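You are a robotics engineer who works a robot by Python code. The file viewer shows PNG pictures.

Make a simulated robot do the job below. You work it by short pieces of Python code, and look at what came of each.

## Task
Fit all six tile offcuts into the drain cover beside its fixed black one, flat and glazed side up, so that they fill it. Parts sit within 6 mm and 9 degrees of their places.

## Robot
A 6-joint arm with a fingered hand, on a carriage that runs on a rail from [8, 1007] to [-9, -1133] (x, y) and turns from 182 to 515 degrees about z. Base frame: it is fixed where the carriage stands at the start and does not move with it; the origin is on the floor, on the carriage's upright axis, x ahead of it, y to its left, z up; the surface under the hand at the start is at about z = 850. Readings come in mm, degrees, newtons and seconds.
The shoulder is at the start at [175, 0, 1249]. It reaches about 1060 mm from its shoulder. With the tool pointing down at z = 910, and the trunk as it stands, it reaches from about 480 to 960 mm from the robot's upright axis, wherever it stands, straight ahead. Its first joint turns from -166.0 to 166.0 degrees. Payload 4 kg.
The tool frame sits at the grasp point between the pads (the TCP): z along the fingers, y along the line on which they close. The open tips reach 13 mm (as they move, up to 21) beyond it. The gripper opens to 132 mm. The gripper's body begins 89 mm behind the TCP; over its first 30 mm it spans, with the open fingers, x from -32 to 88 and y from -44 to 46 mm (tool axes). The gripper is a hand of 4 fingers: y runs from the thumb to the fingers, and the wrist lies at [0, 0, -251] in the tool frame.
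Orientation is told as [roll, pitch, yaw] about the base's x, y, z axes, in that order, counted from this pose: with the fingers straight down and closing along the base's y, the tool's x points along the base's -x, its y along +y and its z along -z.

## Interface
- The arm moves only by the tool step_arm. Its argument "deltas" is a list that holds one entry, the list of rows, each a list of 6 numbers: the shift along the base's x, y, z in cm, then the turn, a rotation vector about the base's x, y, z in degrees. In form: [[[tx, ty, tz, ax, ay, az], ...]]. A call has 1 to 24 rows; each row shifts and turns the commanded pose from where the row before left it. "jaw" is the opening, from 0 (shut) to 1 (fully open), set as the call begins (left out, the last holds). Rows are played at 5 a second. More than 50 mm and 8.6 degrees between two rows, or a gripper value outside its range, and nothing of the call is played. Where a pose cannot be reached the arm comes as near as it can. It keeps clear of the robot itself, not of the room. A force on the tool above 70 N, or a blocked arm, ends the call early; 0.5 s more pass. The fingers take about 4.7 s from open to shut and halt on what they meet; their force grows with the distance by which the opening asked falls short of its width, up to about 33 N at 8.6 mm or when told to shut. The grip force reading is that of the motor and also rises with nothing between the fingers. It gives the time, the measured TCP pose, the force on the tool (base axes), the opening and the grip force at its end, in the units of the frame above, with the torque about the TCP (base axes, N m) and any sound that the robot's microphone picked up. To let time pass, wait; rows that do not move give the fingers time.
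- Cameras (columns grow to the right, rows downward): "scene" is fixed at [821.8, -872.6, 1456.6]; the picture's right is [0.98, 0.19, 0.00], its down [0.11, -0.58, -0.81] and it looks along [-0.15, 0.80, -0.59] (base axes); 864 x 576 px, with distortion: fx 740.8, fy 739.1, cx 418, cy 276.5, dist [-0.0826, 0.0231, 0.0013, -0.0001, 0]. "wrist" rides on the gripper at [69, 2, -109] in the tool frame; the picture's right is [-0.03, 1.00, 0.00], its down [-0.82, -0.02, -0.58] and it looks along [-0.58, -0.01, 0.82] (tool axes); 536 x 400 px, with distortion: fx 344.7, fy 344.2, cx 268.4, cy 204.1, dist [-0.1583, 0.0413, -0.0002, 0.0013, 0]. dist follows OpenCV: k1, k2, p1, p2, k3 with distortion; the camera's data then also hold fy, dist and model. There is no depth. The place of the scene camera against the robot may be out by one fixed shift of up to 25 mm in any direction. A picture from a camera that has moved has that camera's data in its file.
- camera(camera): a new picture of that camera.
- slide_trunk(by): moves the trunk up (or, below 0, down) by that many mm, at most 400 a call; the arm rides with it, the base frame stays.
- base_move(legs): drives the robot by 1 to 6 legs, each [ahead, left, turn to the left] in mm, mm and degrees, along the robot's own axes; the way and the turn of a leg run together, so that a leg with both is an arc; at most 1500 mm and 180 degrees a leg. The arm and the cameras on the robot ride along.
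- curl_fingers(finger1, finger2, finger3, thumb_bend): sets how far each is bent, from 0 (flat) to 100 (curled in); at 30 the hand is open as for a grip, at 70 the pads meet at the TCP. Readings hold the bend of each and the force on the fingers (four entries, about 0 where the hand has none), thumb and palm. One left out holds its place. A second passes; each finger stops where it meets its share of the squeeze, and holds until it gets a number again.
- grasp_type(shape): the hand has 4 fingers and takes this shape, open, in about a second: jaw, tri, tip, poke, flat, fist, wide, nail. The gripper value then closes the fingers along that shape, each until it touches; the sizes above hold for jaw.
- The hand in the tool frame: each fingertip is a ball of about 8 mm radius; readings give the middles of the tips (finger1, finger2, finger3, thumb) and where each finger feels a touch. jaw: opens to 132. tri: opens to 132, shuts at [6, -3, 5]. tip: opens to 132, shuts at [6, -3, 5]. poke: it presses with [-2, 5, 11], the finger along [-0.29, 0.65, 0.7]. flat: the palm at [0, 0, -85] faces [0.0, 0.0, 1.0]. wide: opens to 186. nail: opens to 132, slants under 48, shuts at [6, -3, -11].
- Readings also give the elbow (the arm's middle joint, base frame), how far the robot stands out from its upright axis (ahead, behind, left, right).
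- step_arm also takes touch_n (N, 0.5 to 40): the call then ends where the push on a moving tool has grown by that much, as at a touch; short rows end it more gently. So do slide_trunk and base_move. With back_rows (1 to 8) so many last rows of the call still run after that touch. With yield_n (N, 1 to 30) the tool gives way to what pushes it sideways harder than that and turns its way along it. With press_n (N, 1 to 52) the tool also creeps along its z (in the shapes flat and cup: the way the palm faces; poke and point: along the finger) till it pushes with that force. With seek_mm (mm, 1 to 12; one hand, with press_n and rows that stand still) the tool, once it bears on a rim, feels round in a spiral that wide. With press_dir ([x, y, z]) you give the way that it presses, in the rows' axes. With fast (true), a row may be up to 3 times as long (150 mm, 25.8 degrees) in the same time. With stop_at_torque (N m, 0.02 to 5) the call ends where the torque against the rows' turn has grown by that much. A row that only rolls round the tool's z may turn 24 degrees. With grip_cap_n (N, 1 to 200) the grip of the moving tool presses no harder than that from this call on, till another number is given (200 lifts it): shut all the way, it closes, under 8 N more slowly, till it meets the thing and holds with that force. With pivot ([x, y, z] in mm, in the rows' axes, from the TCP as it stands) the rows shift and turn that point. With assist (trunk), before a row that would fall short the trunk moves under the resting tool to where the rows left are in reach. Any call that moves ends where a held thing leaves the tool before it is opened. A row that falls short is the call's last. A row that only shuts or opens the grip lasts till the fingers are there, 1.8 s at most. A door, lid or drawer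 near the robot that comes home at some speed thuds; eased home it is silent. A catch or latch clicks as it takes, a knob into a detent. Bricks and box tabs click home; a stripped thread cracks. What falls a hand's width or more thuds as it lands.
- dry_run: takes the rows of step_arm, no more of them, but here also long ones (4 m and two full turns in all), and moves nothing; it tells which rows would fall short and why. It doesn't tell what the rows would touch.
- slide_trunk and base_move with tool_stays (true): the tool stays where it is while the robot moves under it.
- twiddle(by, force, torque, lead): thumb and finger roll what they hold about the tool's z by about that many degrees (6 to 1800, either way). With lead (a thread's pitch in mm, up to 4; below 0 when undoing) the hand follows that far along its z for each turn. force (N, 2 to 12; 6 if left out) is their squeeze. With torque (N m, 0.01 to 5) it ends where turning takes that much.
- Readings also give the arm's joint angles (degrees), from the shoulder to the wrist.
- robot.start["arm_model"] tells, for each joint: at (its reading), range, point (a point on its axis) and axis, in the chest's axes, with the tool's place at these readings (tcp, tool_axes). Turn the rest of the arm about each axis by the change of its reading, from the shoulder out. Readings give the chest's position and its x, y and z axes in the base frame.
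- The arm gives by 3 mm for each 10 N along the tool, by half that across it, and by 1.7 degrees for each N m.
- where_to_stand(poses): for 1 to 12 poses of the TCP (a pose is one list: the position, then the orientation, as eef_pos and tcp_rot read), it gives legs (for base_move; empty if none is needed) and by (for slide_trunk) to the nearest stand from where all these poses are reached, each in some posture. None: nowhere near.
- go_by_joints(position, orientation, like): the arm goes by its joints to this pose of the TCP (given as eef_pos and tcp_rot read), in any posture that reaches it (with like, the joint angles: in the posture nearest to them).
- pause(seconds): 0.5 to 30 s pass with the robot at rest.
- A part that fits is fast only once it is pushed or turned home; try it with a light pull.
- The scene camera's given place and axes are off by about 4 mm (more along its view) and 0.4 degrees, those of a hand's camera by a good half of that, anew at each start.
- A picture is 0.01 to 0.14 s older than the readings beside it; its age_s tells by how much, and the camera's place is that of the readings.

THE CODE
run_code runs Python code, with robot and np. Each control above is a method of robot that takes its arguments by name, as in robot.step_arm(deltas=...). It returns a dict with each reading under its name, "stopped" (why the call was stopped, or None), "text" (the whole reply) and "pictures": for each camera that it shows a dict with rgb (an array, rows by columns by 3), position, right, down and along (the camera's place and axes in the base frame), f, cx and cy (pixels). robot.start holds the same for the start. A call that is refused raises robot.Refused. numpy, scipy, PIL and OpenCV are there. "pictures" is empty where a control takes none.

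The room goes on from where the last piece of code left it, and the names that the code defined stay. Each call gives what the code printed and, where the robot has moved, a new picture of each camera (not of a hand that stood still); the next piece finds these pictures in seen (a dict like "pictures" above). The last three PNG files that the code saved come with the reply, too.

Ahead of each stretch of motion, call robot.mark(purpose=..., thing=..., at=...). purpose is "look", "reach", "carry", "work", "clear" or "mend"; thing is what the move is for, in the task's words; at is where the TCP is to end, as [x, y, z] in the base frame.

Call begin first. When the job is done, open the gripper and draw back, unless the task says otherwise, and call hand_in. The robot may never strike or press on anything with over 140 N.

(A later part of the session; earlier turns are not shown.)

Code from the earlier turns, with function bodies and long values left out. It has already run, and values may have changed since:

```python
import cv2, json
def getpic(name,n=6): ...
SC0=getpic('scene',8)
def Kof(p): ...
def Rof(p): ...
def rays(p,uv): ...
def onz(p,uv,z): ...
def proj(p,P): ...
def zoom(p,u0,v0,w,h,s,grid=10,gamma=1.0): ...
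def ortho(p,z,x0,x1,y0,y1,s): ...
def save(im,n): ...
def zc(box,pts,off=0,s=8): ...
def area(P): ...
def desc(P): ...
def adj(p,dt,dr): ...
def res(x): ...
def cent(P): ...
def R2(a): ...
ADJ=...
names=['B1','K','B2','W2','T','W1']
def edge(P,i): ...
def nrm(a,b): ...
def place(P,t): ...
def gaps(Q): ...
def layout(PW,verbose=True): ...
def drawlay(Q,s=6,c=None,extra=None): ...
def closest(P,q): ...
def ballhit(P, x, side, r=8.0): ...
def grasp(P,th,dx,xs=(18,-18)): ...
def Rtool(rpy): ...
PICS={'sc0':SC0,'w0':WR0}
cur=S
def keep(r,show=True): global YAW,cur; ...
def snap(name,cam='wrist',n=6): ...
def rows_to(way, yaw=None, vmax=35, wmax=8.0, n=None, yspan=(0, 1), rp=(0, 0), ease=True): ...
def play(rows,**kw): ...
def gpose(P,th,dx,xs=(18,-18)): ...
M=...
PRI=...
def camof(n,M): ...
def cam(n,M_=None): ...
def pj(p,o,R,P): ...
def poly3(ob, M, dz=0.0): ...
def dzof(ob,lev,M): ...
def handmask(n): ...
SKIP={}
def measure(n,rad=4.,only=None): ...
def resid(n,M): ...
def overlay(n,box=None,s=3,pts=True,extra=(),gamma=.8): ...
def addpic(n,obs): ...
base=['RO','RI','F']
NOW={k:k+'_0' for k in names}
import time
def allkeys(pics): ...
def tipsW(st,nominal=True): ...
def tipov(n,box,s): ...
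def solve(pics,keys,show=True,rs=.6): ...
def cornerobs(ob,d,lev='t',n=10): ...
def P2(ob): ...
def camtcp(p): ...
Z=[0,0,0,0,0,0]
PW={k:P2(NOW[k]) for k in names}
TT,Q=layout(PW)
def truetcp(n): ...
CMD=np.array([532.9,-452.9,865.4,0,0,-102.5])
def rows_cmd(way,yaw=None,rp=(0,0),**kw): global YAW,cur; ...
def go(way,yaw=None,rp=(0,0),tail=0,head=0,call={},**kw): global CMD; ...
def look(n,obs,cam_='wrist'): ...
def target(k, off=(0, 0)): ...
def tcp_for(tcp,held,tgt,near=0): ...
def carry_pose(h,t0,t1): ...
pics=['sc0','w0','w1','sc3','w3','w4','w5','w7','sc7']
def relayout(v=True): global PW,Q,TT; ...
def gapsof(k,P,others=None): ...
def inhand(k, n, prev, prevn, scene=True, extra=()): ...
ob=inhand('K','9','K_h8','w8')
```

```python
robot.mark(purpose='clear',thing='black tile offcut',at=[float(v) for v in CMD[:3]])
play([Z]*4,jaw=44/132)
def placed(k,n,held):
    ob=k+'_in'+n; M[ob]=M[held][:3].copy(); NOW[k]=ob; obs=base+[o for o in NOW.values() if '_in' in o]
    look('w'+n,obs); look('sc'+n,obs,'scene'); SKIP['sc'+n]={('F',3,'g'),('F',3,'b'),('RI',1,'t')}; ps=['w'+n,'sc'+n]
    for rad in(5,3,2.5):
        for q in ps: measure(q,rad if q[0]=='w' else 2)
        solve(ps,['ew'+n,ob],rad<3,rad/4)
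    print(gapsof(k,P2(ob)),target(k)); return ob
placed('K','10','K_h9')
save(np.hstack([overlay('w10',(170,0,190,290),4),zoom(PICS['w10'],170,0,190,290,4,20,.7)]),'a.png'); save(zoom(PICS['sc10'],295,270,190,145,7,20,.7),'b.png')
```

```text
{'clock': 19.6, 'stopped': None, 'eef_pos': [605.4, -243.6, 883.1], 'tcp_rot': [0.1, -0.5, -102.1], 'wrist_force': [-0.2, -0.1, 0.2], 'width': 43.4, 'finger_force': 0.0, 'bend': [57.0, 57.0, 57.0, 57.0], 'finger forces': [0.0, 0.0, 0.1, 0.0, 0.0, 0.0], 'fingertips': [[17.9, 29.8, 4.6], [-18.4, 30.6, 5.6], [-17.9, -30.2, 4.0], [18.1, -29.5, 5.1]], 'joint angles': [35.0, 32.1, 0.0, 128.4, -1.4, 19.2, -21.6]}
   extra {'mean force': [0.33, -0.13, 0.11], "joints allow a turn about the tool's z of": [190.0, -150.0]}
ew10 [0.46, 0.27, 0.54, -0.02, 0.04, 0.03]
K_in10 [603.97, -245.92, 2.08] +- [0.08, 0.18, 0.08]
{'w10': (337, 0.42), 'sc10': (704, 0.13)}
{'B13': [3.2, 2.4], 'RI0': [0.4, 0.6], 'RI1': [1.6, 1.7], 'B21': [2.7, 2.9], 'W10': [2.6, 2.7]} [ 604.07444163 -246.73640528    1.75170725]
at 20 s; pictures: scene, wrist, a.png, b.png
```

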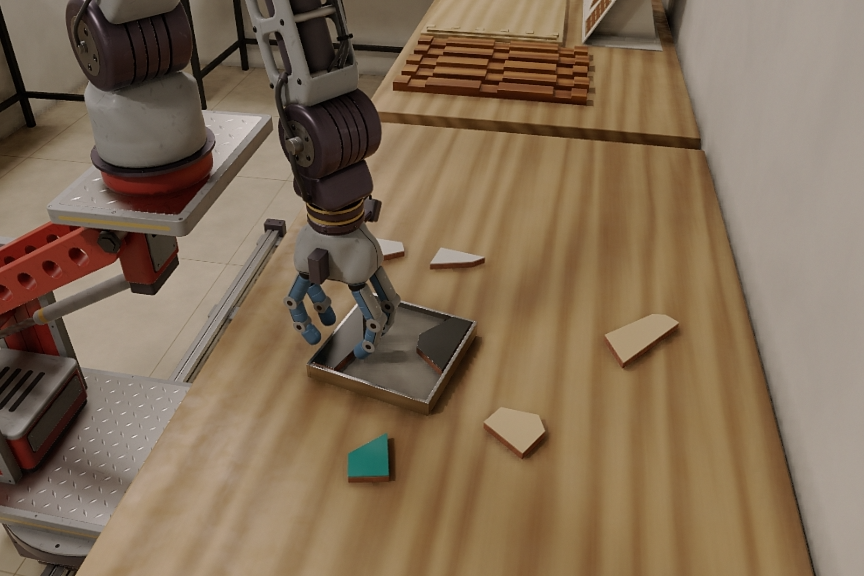

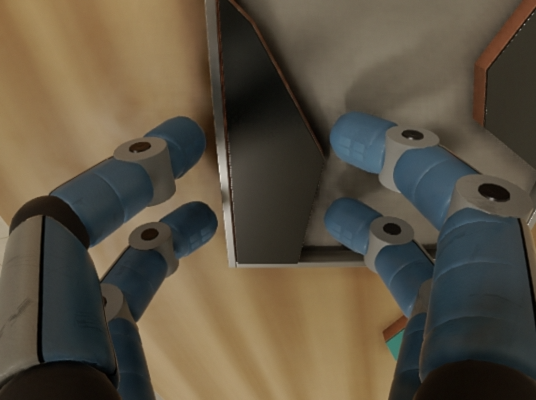

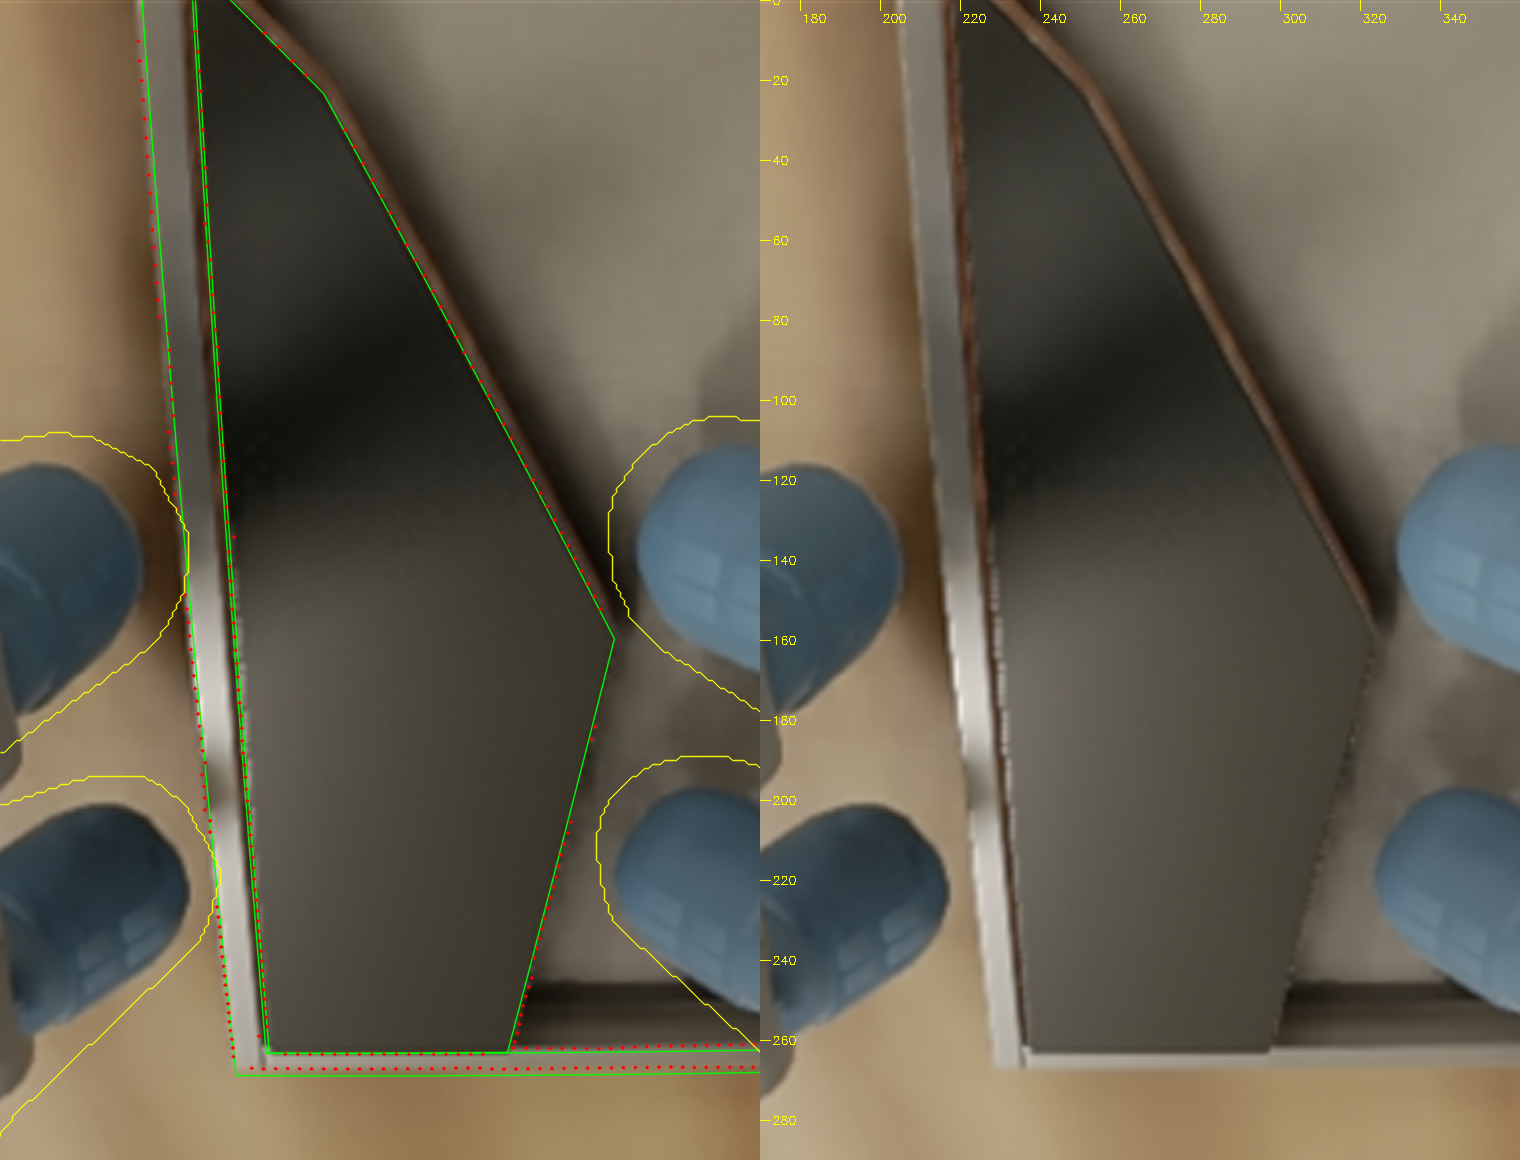

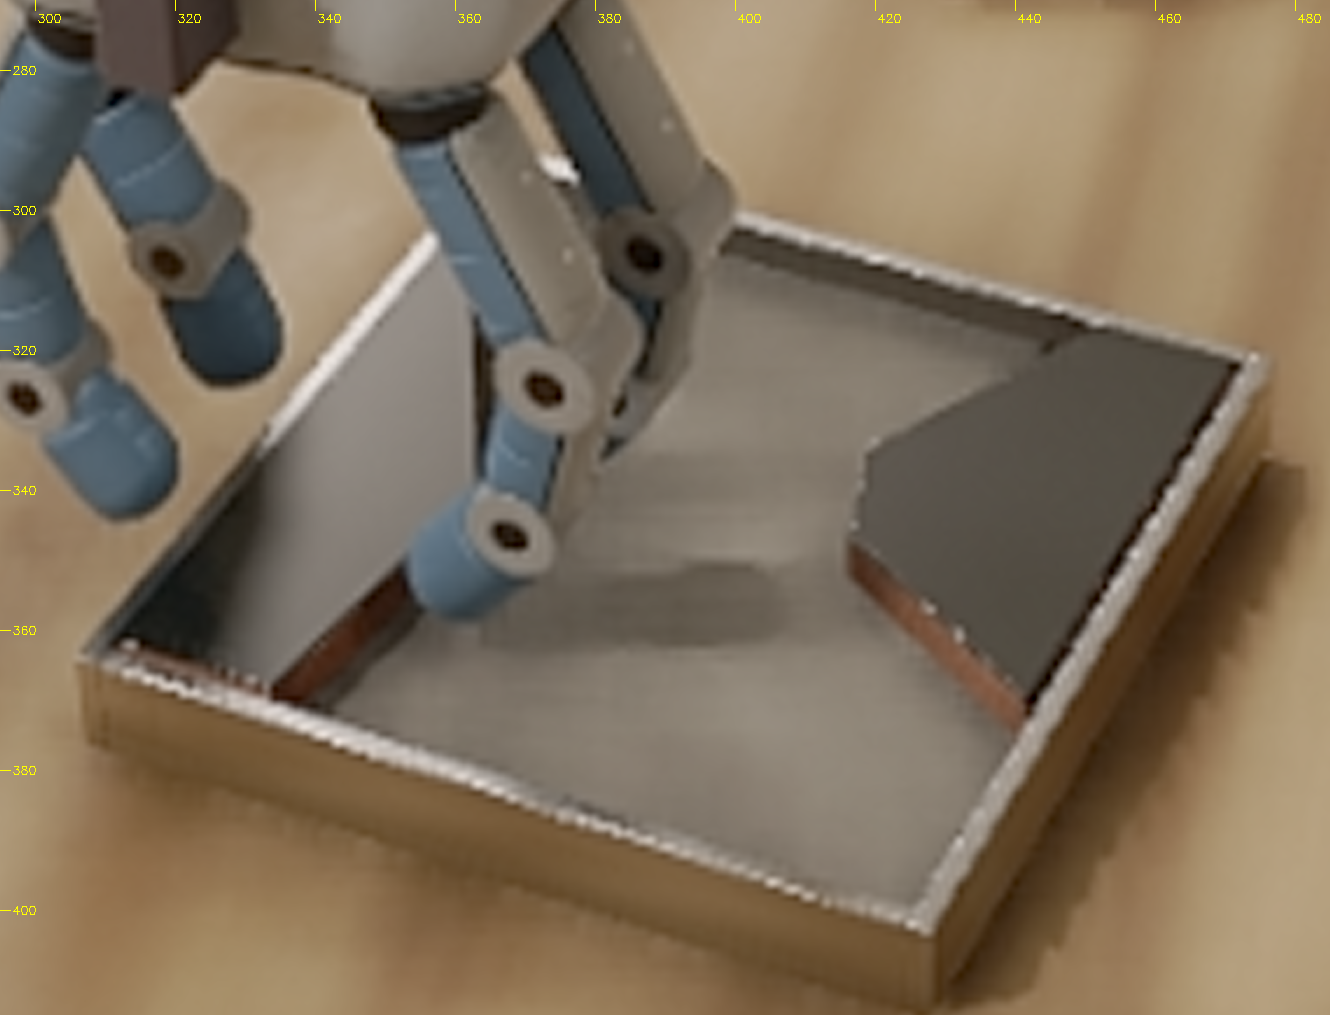

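```python
def plan_grasp(k,thl,dx,xs=(18,-18),span=6):
    # thl: hand yaw at the place; returns source xy, yaw
    rot=target(k)[2]-M[NOW[k]][2]; rot=ROT[k]+((rot-ROT[k]+180)%360-180); P=P2(NOW[k])
    ths=thl-rot+np.arange(-span,span+.01,.1); th=min(ths,key=lambda t:abs(grasp(P,t,dx,xs)['skew']))
    gp,g=gpose(P,th,dx,xs); print(k,gp.round(1),'yaw %.1f'%th,'w',np.round(g['w'],1),'sl',np.round(g['sl']),'e',g['e'],'m',np.round(g['m'])); return gp,th
ROT={'K':0,'B1':116,'B2':-72,'W2':-182,'T':-91,'W1':-18}
def hover_fit(k,n,others=()):
    # fit the hand's view of a lying tile; tells whether the tile has stayed where it was
    look('w'+n,[NOW[k]]+list(others)); look('sc'+n,[NOW[k]],'scene')
    for rad in(7,4,2.5): measure('w'+n,rad); solve(['w'+n],['ew'+n],rad<3,rad/3)
    print('true',truetcp('w'+n).round(2),'err',(truetcp('w'+n)-CMD).round(2)); save(overlay('w'+n,None,2),'a.png')
gp,th=plan_grasp('B1',-17.4,0)
robot.mark(purpose='reach',thing='long beige tile offcut',at=[float(gp[0]),float(gp[1]),866.])
p0=CMD[:3].copy()
go([p0+[0,0,22],[*(p0[:2]*.6+gp*.4),920],[*(p0[:2]*.08+gp*.92),912],[*gp,886]],th,vmax=34,tail=1,yspan=(.08,.9),call=dict(jaw=62/132))
hover_fit('B1','11')
```

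```text
B1 [ 950.5 -159.1] yaw -134.7 w [43.2 36.8] sl [-5. -5. -5. -5.] e [1, 4, 1, 4] m [38. 18. 40. 26.]
{'clock': 22.6, 'stopped': None, 'eef_pos': [950.5, -157.9, 886.4], 'tcp_rot': [0.5, -0.6, -134.6], 'wrist_force': [0.0, 0.0, 0.3], 'width': 61.4, 'finger_force': 0.1, 'bend': [51.0, 51.0, 51.0, 51.0], 'finger forces': [0.0, 0.2, 0.0, 0.0, 0.0, 0.0], 'fingertips': [[17.8, 38.8, 5.2], [-17.8, 39.4, 4.6], [-18.3, -38.9, 5.1], [17.8, -38.7, 5.3]], 'joint angles': [12.5, 58.5, 0.0, 67.4, -1.1, 54.1, 32.8]}
   extra {"joints allow a turn about the tool's z of": [140.0, -200.0]}
CMD [ 950.55 -159.13  886.      0.      0.   -134.66]
ew11 [2.2, 1.2, 0.22, -0.14, 0.19, 0.09]
{'w11': (178, 0.29)}
true [ 951.84 -159.82  886.52    0.64   -0.81 -134.68] err [ 1.29 -0.69  0.52  0.64 -0.81 -0.02]
at 23 s; pictures: scene, wrist, a.png
```

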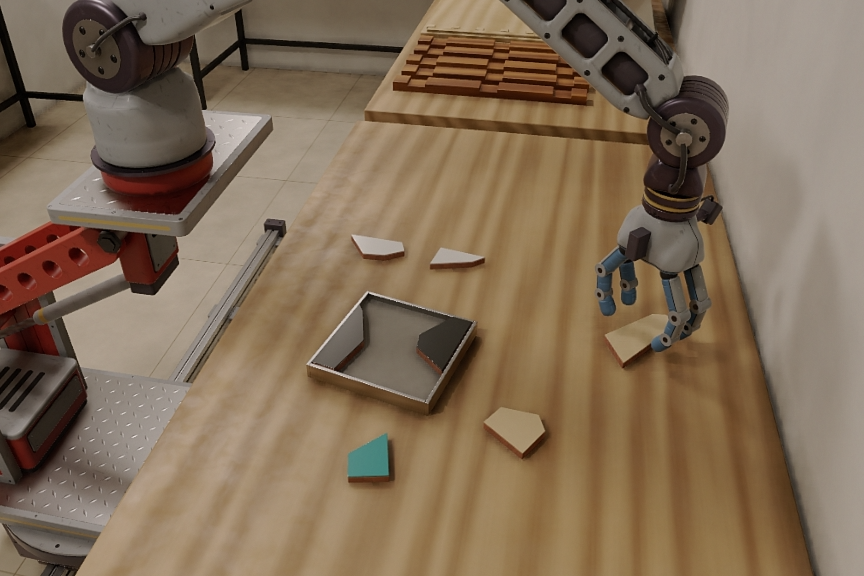

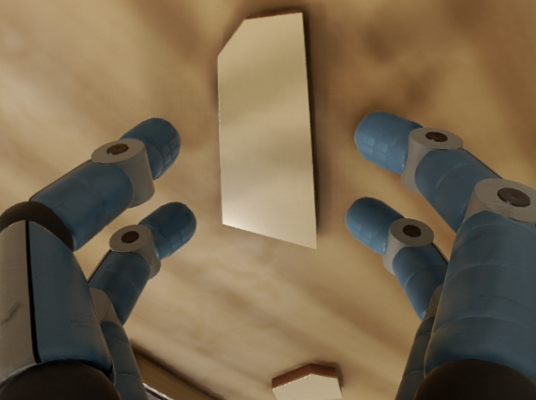

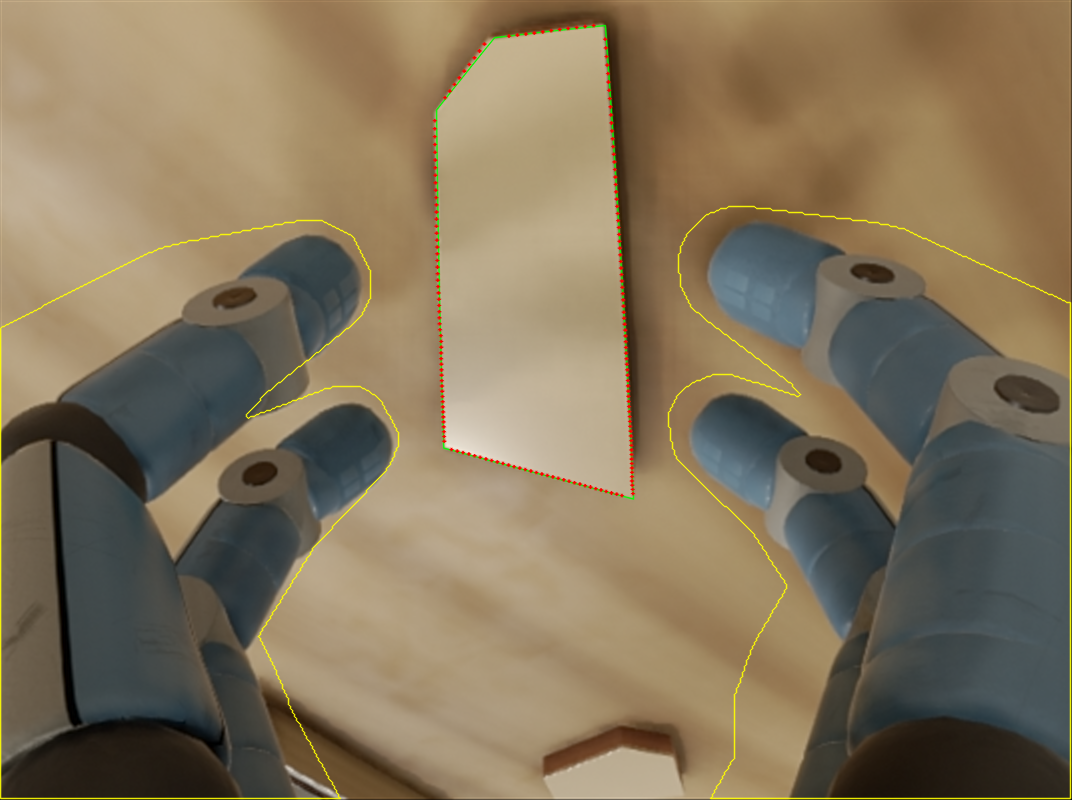

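```python
addpic('sc11',base+[NOW['K']]); SKIP['sc11']={('F',3,'g'),('F',3,'b'),('RI',1,'t')}
a=SC0['rgb'][280:420,295:490].mean(2); b=PICS['sc11']['rgb'][280:420,295:490].mean(2)
print('tray shift px',cv2.phaseCorrelate(cv2.Laplacian(a[:,90:].astype(np.float64),-1),cv2.Laplacian(b[:,90:].astype(np.float64),-1)))
SKIP['w10']={('K_in10',0,'g'),('K_in10',0,'t')}
pics=['sc0','w0','w1','sc3','w3','w4','w5','w7','sc7','w10','w11','sc11']
def full(its=2,show=True):
    t=time.time()
    for it in range(its):
        for n in pics: measure(n,3 if n[0]=='w' else 2)
        solve(pics,allkeys(pics),show and it==its-1,1.2 if it<its-1 else .6)
    relayout(); print('t',round(time.time()-t))
full()
print(gapsof('K',P2(NOW['K'])))
save(np.hstack([overlay('w10',(170,0,190,290),4),overlay('w11',(190,0,170,290),4)]),'a.png')
```

```text
tray shift px ((-0.23756669501185712, 0.07902113702901659), 0.8039191586385358)
sc [-12.14, -5.45, -12.92, -0.04, -0.06, -0.17] +- [1.27, 0.8, 1.2, 0.08, 0.07, 0.06]
wm [0.15, -0.57, 0.33, 0.11, -0.16, 0.11] +- [0.43, 0.41, 0.51, 0.08, 0.09, 0.08]
zt [851.91] +- [0.53]
h [9.53] +- [0.17]
gl [0.33] +- [0.14]
tray [662.75, -236.9, -13.55] +- [0.32, 0.34, 0.08]
ai [71.65] +- [0.11]
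ao [75.49] +- [0.1]
hr [19.09] +- [0.21]
hf [11.77] +- [0.18]
B1_0 [950.97, -156.96, 0.03] +- [0.78, 0.79, 0.75]
K_0 [491.58, -372.2, -0.36] +- [0.67, 0.68, 0.43]
B2_0 [813.85, -334.5, -0.11] +- [0.78, 0.77, 1.25]
W2_0 [703.58, -34.36, -0.24] +- [0.95, 1.02, 1.4]
T_0 [673.07, -404.1, 0.08] +- [0.82, 0.81, 1.42]
W1_0 [592.88, -25.77, -0.45] +- [0.89, 1.03, 1.27]
ew0 [0.28, -0.07, 0.35, 0.06, 0.04, -0.02]
ew1 [-0.09, 0.31, -0.37, -0.16, 0.04, -0.06]
K_2 [533.1, -453.79, 2.66] +- [0.67, 0.67, 0.42]
ew3 [-0.23, -0.27, 0.13, 0.05, -0.03, -0.02]
ew4 [0.49, -0.2, 0.05, 0.03, 0.06, 0.0]
ew5 [-0.04, 0.17, 0.12, -0.03, -0.02, 0.02]
ew7 [-0.32, -0.2, -0.29, 0.01, -0.03, -0.02]
K_h7 [604.34, -244.63, 1.76, 887.16, 0.79, -0.49] +- [0.68, 0.68, 0.42, 0.59, 0.48, 0.52]
ew10 [-0.03, 0.41, 0.09, -0.03, -0.01, 0.03]
K_in10 [603.81, -245.79, 2.17] +- [0.67, 0.7, 0.44]
ew11 [0.13, 0.06, -0.1, -0.01, 0.01, 0.0]
{'sc0': (1996, 0.11), 'w0': (940, 0.11), 'w1': (705, 0.11), 'sc3': (221, 0.21), 'w3': (121, 0.26), 'w4': (152, 0.13), 'w5': (169, 0.19), 'w7': (238, 0.2), 'sc7': (580, 0.17), 'w10': (342, 0.26), 'w11': (178, 0.06), 'sc11': (891, 0.12)}
gap [2.11 1.56] rms 0.21
{'B1': array([ 660.8, -183.5,  115.8]), 'K': array([ 604.2, -244.9,    2.4]), 'B2': array([ 639.2, -276.4,  -72.1]), 'W2': array([ 694. , -300.6,  177.7]), 'T': array([ 686. , -267.2,  -90.9]), 'W1': array([ 651.5, -223.4,  -17.8])}
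t 24
{'B13': [3.2, 2.9], 'RI0': [1.3, 1.3], 'RI1': [1.1, 1.1], 'B21': [2.2, 2.3], 'W10': [2.9, 2.9]}
at 23 s; pictures: a.png
```

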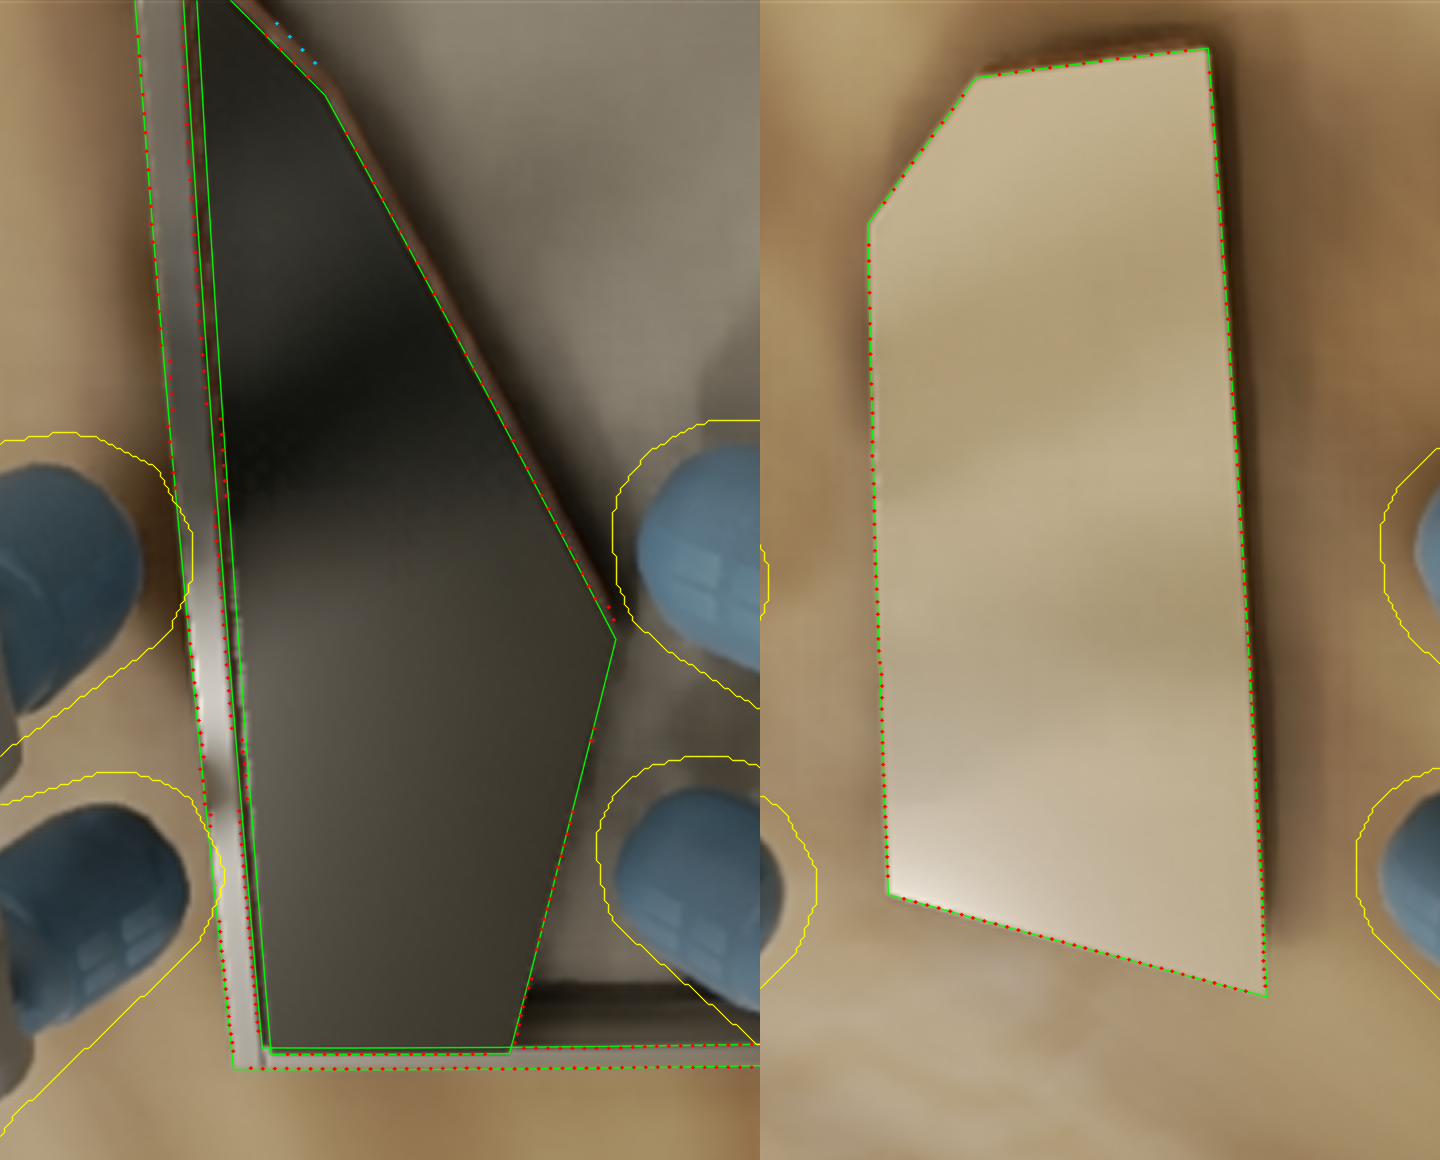

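```python
def best_now(n):
    t=truetcp('w'+n); t[2]=.7*t[2]+.3*cur['eef_pos'][2]; return t
def goto_true(now,xyz,yaw,level=True,**kw):
    rp=CMD[3:5]-now[3:5] if level else CMD[3:5].copy()
    return go([CMD[:3]+np.asarray(xyz)-now[:3]],CMD[5]+yaw-now[5],rp=tuple(rp),**kw)
def gripped(k,n):
    ob=k+'_h'+n; M[ob]=np.r_[M[NOW[k]],M['zt'][0]+M['h'][0],0,0]; look('w'+n,[ob]); PRI[ob]=(M[ob].copy(),np.r_[5,5,5,.7,.5,.5])
    for rad in(9,4,2.5): measure('w'+n,rad); solve(['w'+n],[ob],rad<3,rad/4)
    print('true',truetcp('w'+n).round(2),'err',(truetcp('w'+n)-CMD).round(2)); save(overlay('w'+n,(110,0,320,310),3),'a.png'); return ob
gp,th=plan_grasp('B1',-17.4,0); now=best_now('11'); print(now)
goto_true(now,[*gp,866.0],th,vmax=7)
if abs(cur['eef_pos'][2]-866)<1.3 and not cur['stopped']:
    play([Z]*6,jaw=0,grip_cap_n=10); H=gripped('B1','12')
```

```text
B1 [ 950.4 -155.9] yaw -134.2 w [43.  36.8] sl [-5. -5. -5. -5.] e [1, 4, 1, 4] m [38. 18. 40. 26.]
[ 951.11026738 -157.08870862  886.05720112    0.45027206   -0.6644684  -134.70980763]
{'clock': 23.8, 'stopped': None, 'eef_pos': [950.3, -158.2, 865.9], 'tcp_rot': [-0.2, -0.1, -134.1], 'wrist_force': [0.8, 0.3, -0.4], 'width': 61.4, 'finger_force': 0.1, 'bend': [51.0, 51.0, 51.0, 51.0], 'finger forces': [0.0, 0.0, 0.1, 0.0, 0.0, 0.0], 'fingertips': [[17.8, 38.8, 5.2], [-17.8, 39.4, 4.6], [-18.3, -38.9, 5.1], [17.8, -38.7, 5.3]], 'joint angles': [12.9, 60.3, 0.0, 66.9, 0.0, 53.1, 31.2]}
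   extra {"joints allow a turn about the tool's z of": [140.0, -200.0]}
CMD [ 949.84 -157.99  865.94   -0.45    0.66 -134.18]
{'clock': 26.6, 'stopped': None, 'eef_pos': [950.3, -158.0, 865.8], 'tcp_rot': [-0.2, -0.1, -134.1], 'wrist_force': [0.7, 0.6, 0.8], 'width': 33.7, 'finger_force': 10.0, 'bend': [61.0, 59.0, 58.0, 60.0], 'finger forces': [7.7, 9.1, 8.2, 0.0, 9.2, 0.0], 'fingertips': [[18.9, 23.9, 4.6], [-18.2, 26.1, 4.4], [-18.1, -27.2, 5.4], [17.2, -24.4, 5.0]], 'joint angles': [12.9, 60.3, 0.0, 67.0, 0.1, 53.1, 31.2]}
   extra {'mean force': [-0.03, 0.35, 0.88], 'touch': [[17.6, 17.6, 5.9], [-18.2, 21.0, 5.6], [-18.9, -22.5, 6.8], [18.2, -18.7, 6.0]], "joints allow a turn about the tool's z of": [140.0, -200.0]}
B1_h12 [952.05, -158.25, -0.17, 861.73, 0.03, -0.03] +- [0.06, 0.06, 0.08, 0.21, 0.27, 0.32]
{'w12': (125, 0.08)}
true [ 951.24 -158.06  866.25   -0.36   -0.03 -134.14] err [ 1.4  -0.08  0.31  0.1  -0.69  0.04]
at 27 s; pictures: scene, wrist, a.png
```

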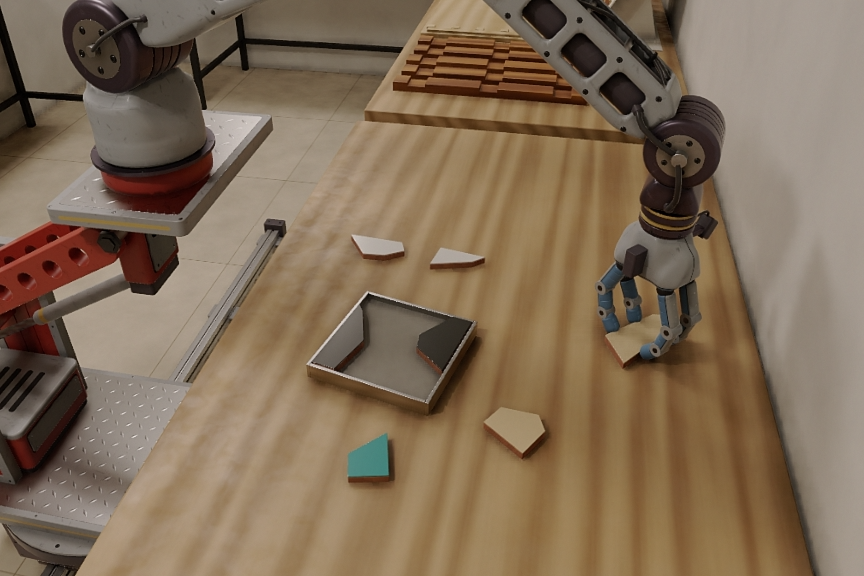

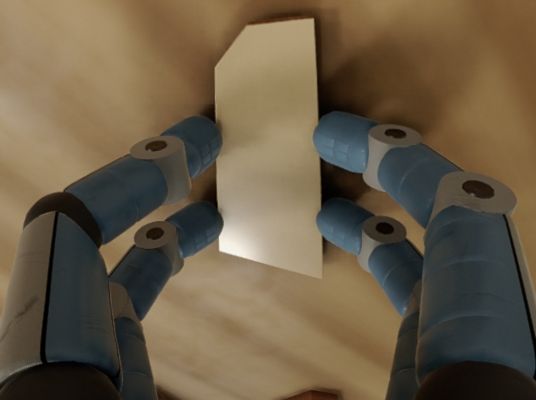

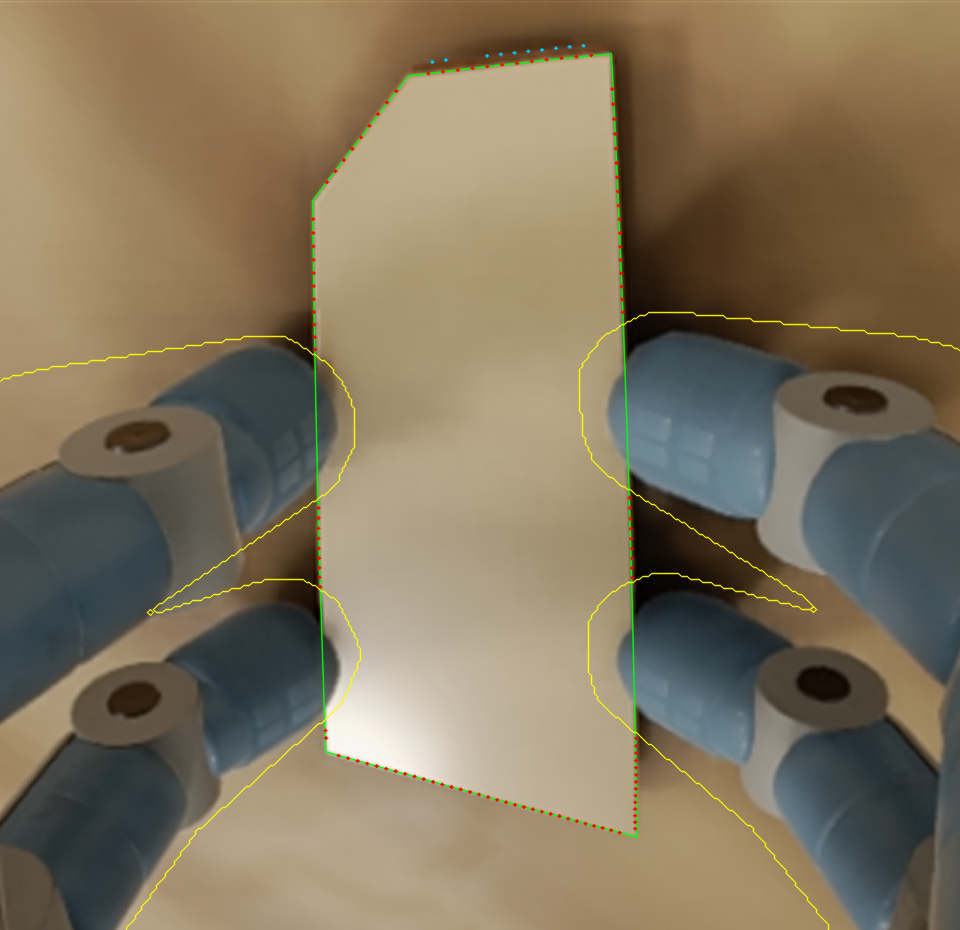

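```python
def carry(k,held,n,thing,off=(0,0),zh=892,top=915,vmax=26,dyaw=0):
    t=truetcp('w'+n); err=t-CMD; xy,yw=tcp_for(t,M[held],target(k,off)+[0,0,dyaw],ROT[k]); print(xy,yw)
    robot.mark(purpose='carry',thing=thing,at=[float(xy[0]),float(xy[1]),885.])
    xy=xy-[1.0,.4]; p0=CMD[:3].copy(); L=np.linalg.norm(xy-p0[:2])+60
    go([p0+[0,0,36],[*(p0[:2]*.6+xy*.4),top],[*(p0[:2]*.08+xy*.92),top-6],[*xy,zh]],yw-err[5],rp=tuple(CMD[3:5]),vmax=vmax,tail=1,yspan=(14/L,1-10/L))
carry('B1',H,'12','long beige tile offcut')
H=inhand('B1','13',H,'w12'); print(gapsof('B1',P2(H)),target('B1'))
save(overlay('w13'),'a.png'); save(overlay('sc13',(280,250,220,170),6),'b.png')
```

```text
[ 661.27942243 -184.43114422] -18.112409138489056
{'clock': 29.9, 'stopped': 'stopped in row 15: the held thing left the tool; the commanded pose is now the measured one', 'eef_pos': [701.3, -179.7, 908.7], 'tcp_rot': [0.0, -0.1, -32.5], 'wrist_force': [-0.4, 1.0, -0.5], 'width': 12.0, 'finger_force': 0.1, 'bend': [67.0, 67.0, 66.0, 66.0], 'finger forces': [0.1, 0.0, 0.1, 0.1, 0.1, 0.0], 'fingertips': [[17.8, 12.2, 5.3], [-18.1, 12.6, 5.3], [-18.5, -13.5, 4.9], [18.4, -14.0, 5.1]], 'joint angles': [22.1, 33.1, 0.0, 118.7, 0.1, 28.1, -79.7]}
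   extra {"joints allow a turn about the tool's z of": [250.0, -90.0], 'stopped in row 15': 'the held thing left the tool; the commanded pose is now the measured one'}
STOPPED at 0.8641499036124927
CMD [ 699.62 -181.18  888.46   -0.45    0.66  -33.91]
ew13 [0.15, -0.31, -0.0, 0.03, 0.0, 0.04]
B1_h13 [701.86, -177.38, 101.32, 903.04, 0.07, 0.5] +- [0.43, 0.4, 0.8, 0.26, 0.38, 0.34]
{'w13': (110, 0.91), 'sc13': (796, 0.15)}
true [ 702.01 -178.18  907.58    0.15    0.12  -32.4 ] err [ 2.39  3.01 19.12  0.6  -0.55  1.52]
{'RI3': [0.9, -27.5], 'RI0': [46.4, 41.3], 'F0': [-21.0, -34.0], 'K4': [52.2, 47.8], 'W14': [34.8, 14.8]} [ 661.09346599 -183.62792117  115.85181754]
at 30 s; pictures: scene, wrist, a.png, b.png
```

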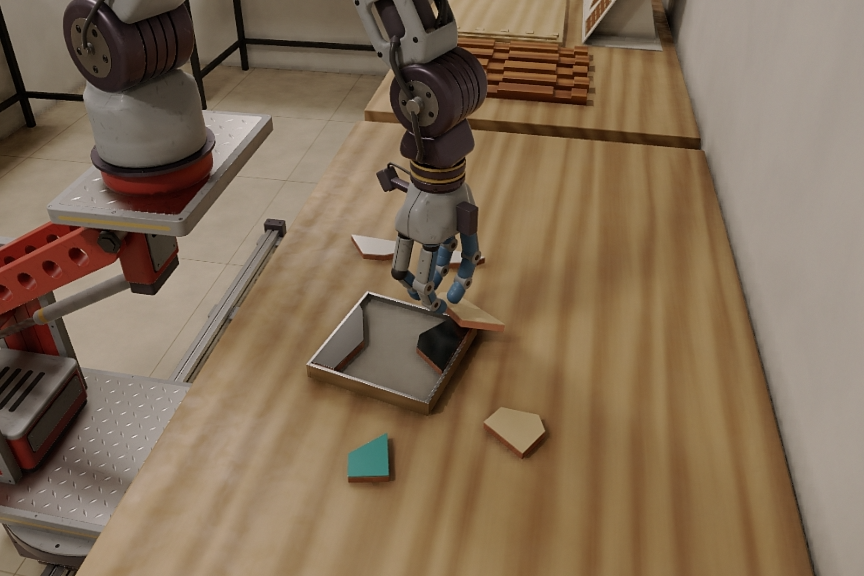

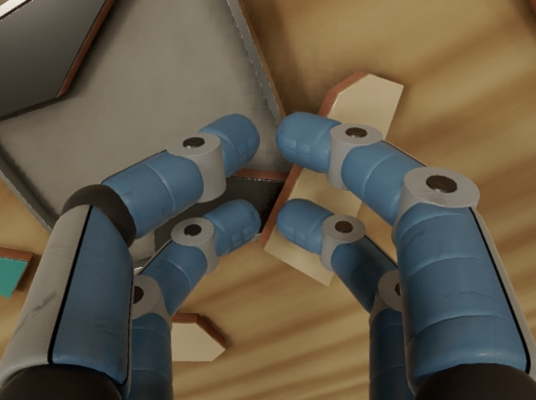

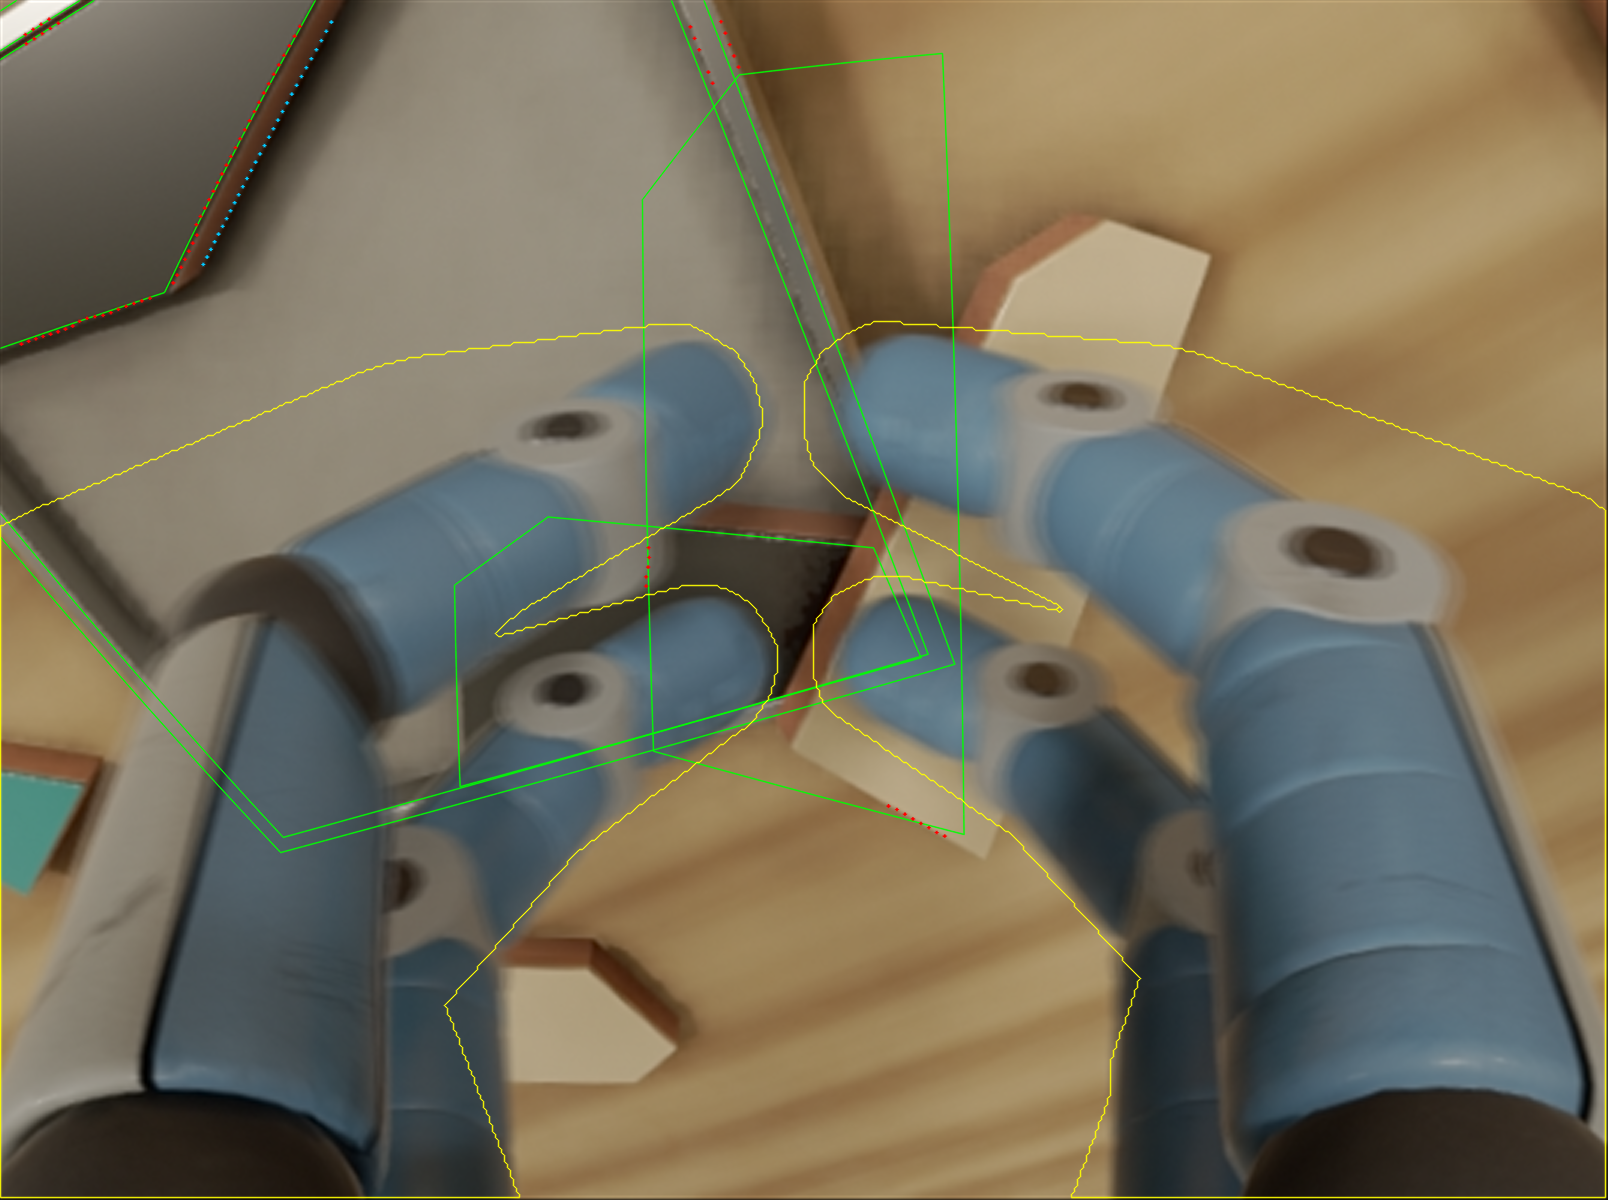

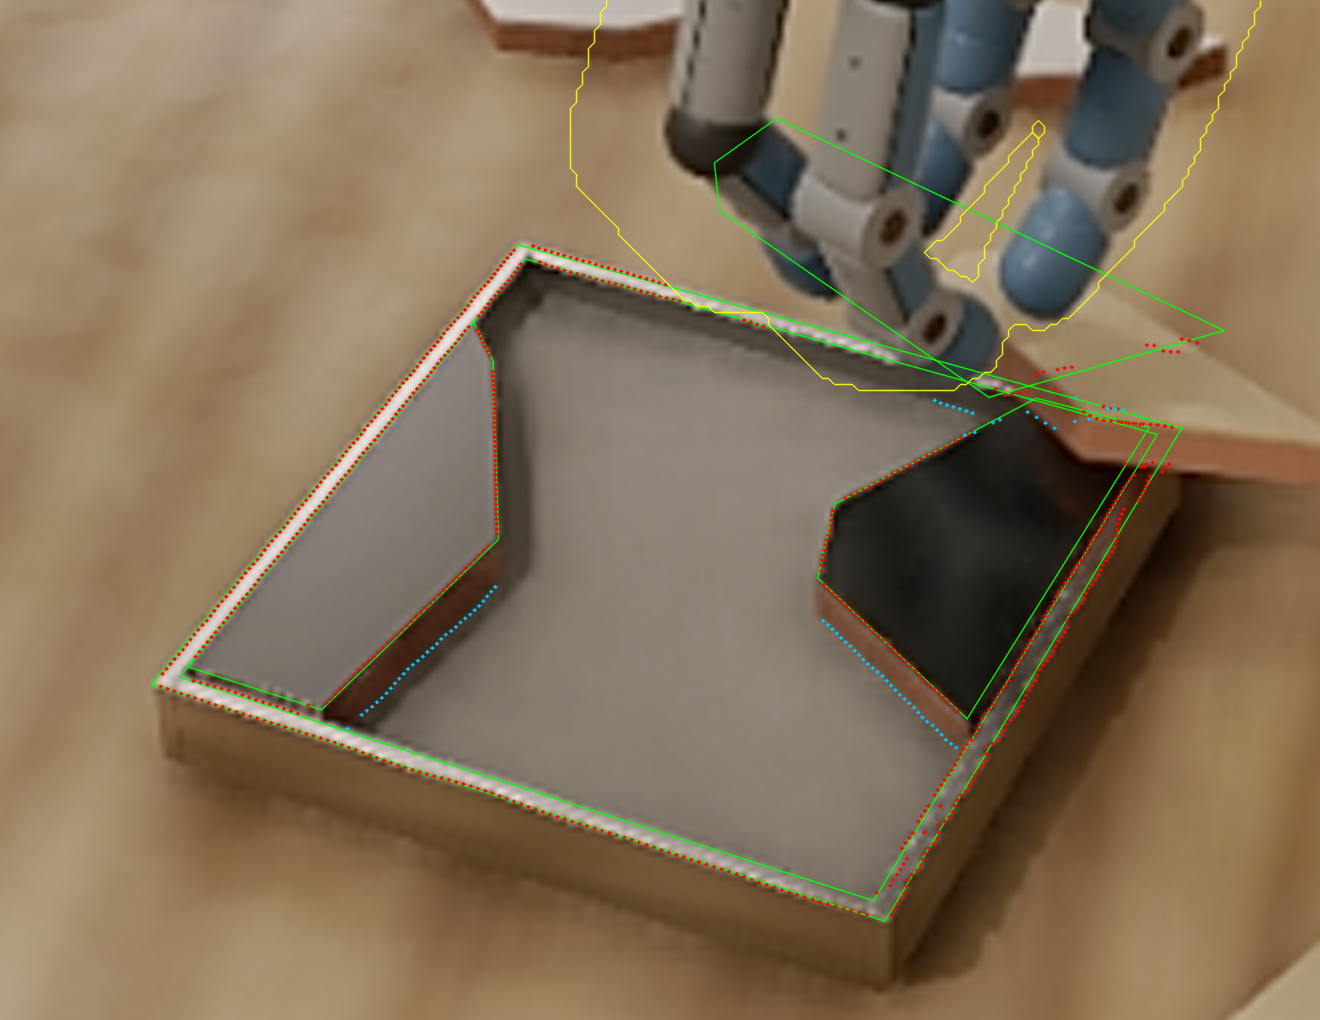

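```python
CMD=np.r_[701.6,-179.0,908.1,0.05,0.0,-32.45]
for n in('w6','w7','w8','w9'):
    g=PICS[n]['rgb'][262:282,250:285].mean((1,2)); d=np.abs(np.diff(g)); j=d.argmax(); print(n,round(262.5+(d[j-2:j+3]*np.arange(j-2,j+3)).sum()/d[j-2:j+3].sum(),2),end='; ')
M['B1_f']=np.r_[735,-150,80,872,8,-5]
obs=base+[NOW['K'],'B1_f']
look('w14',obs); look('sc14',obs,'scene'); print(PICS['w14']['sd'],PICS['sc14']['sd'])
save(zoom(PICS['w14'],220,50,220,260,4,20,.8),'a.png'); save(zoom(PICS['sc14'],400,270,120,80,12,10,.8),'b.png')
```

```text
w6 271.82; w7 271.69; w8 271.69; w9 271.74; 6.56290340423584 0.6621060967445374
at 30 s; pictures: a.png, b.png
```

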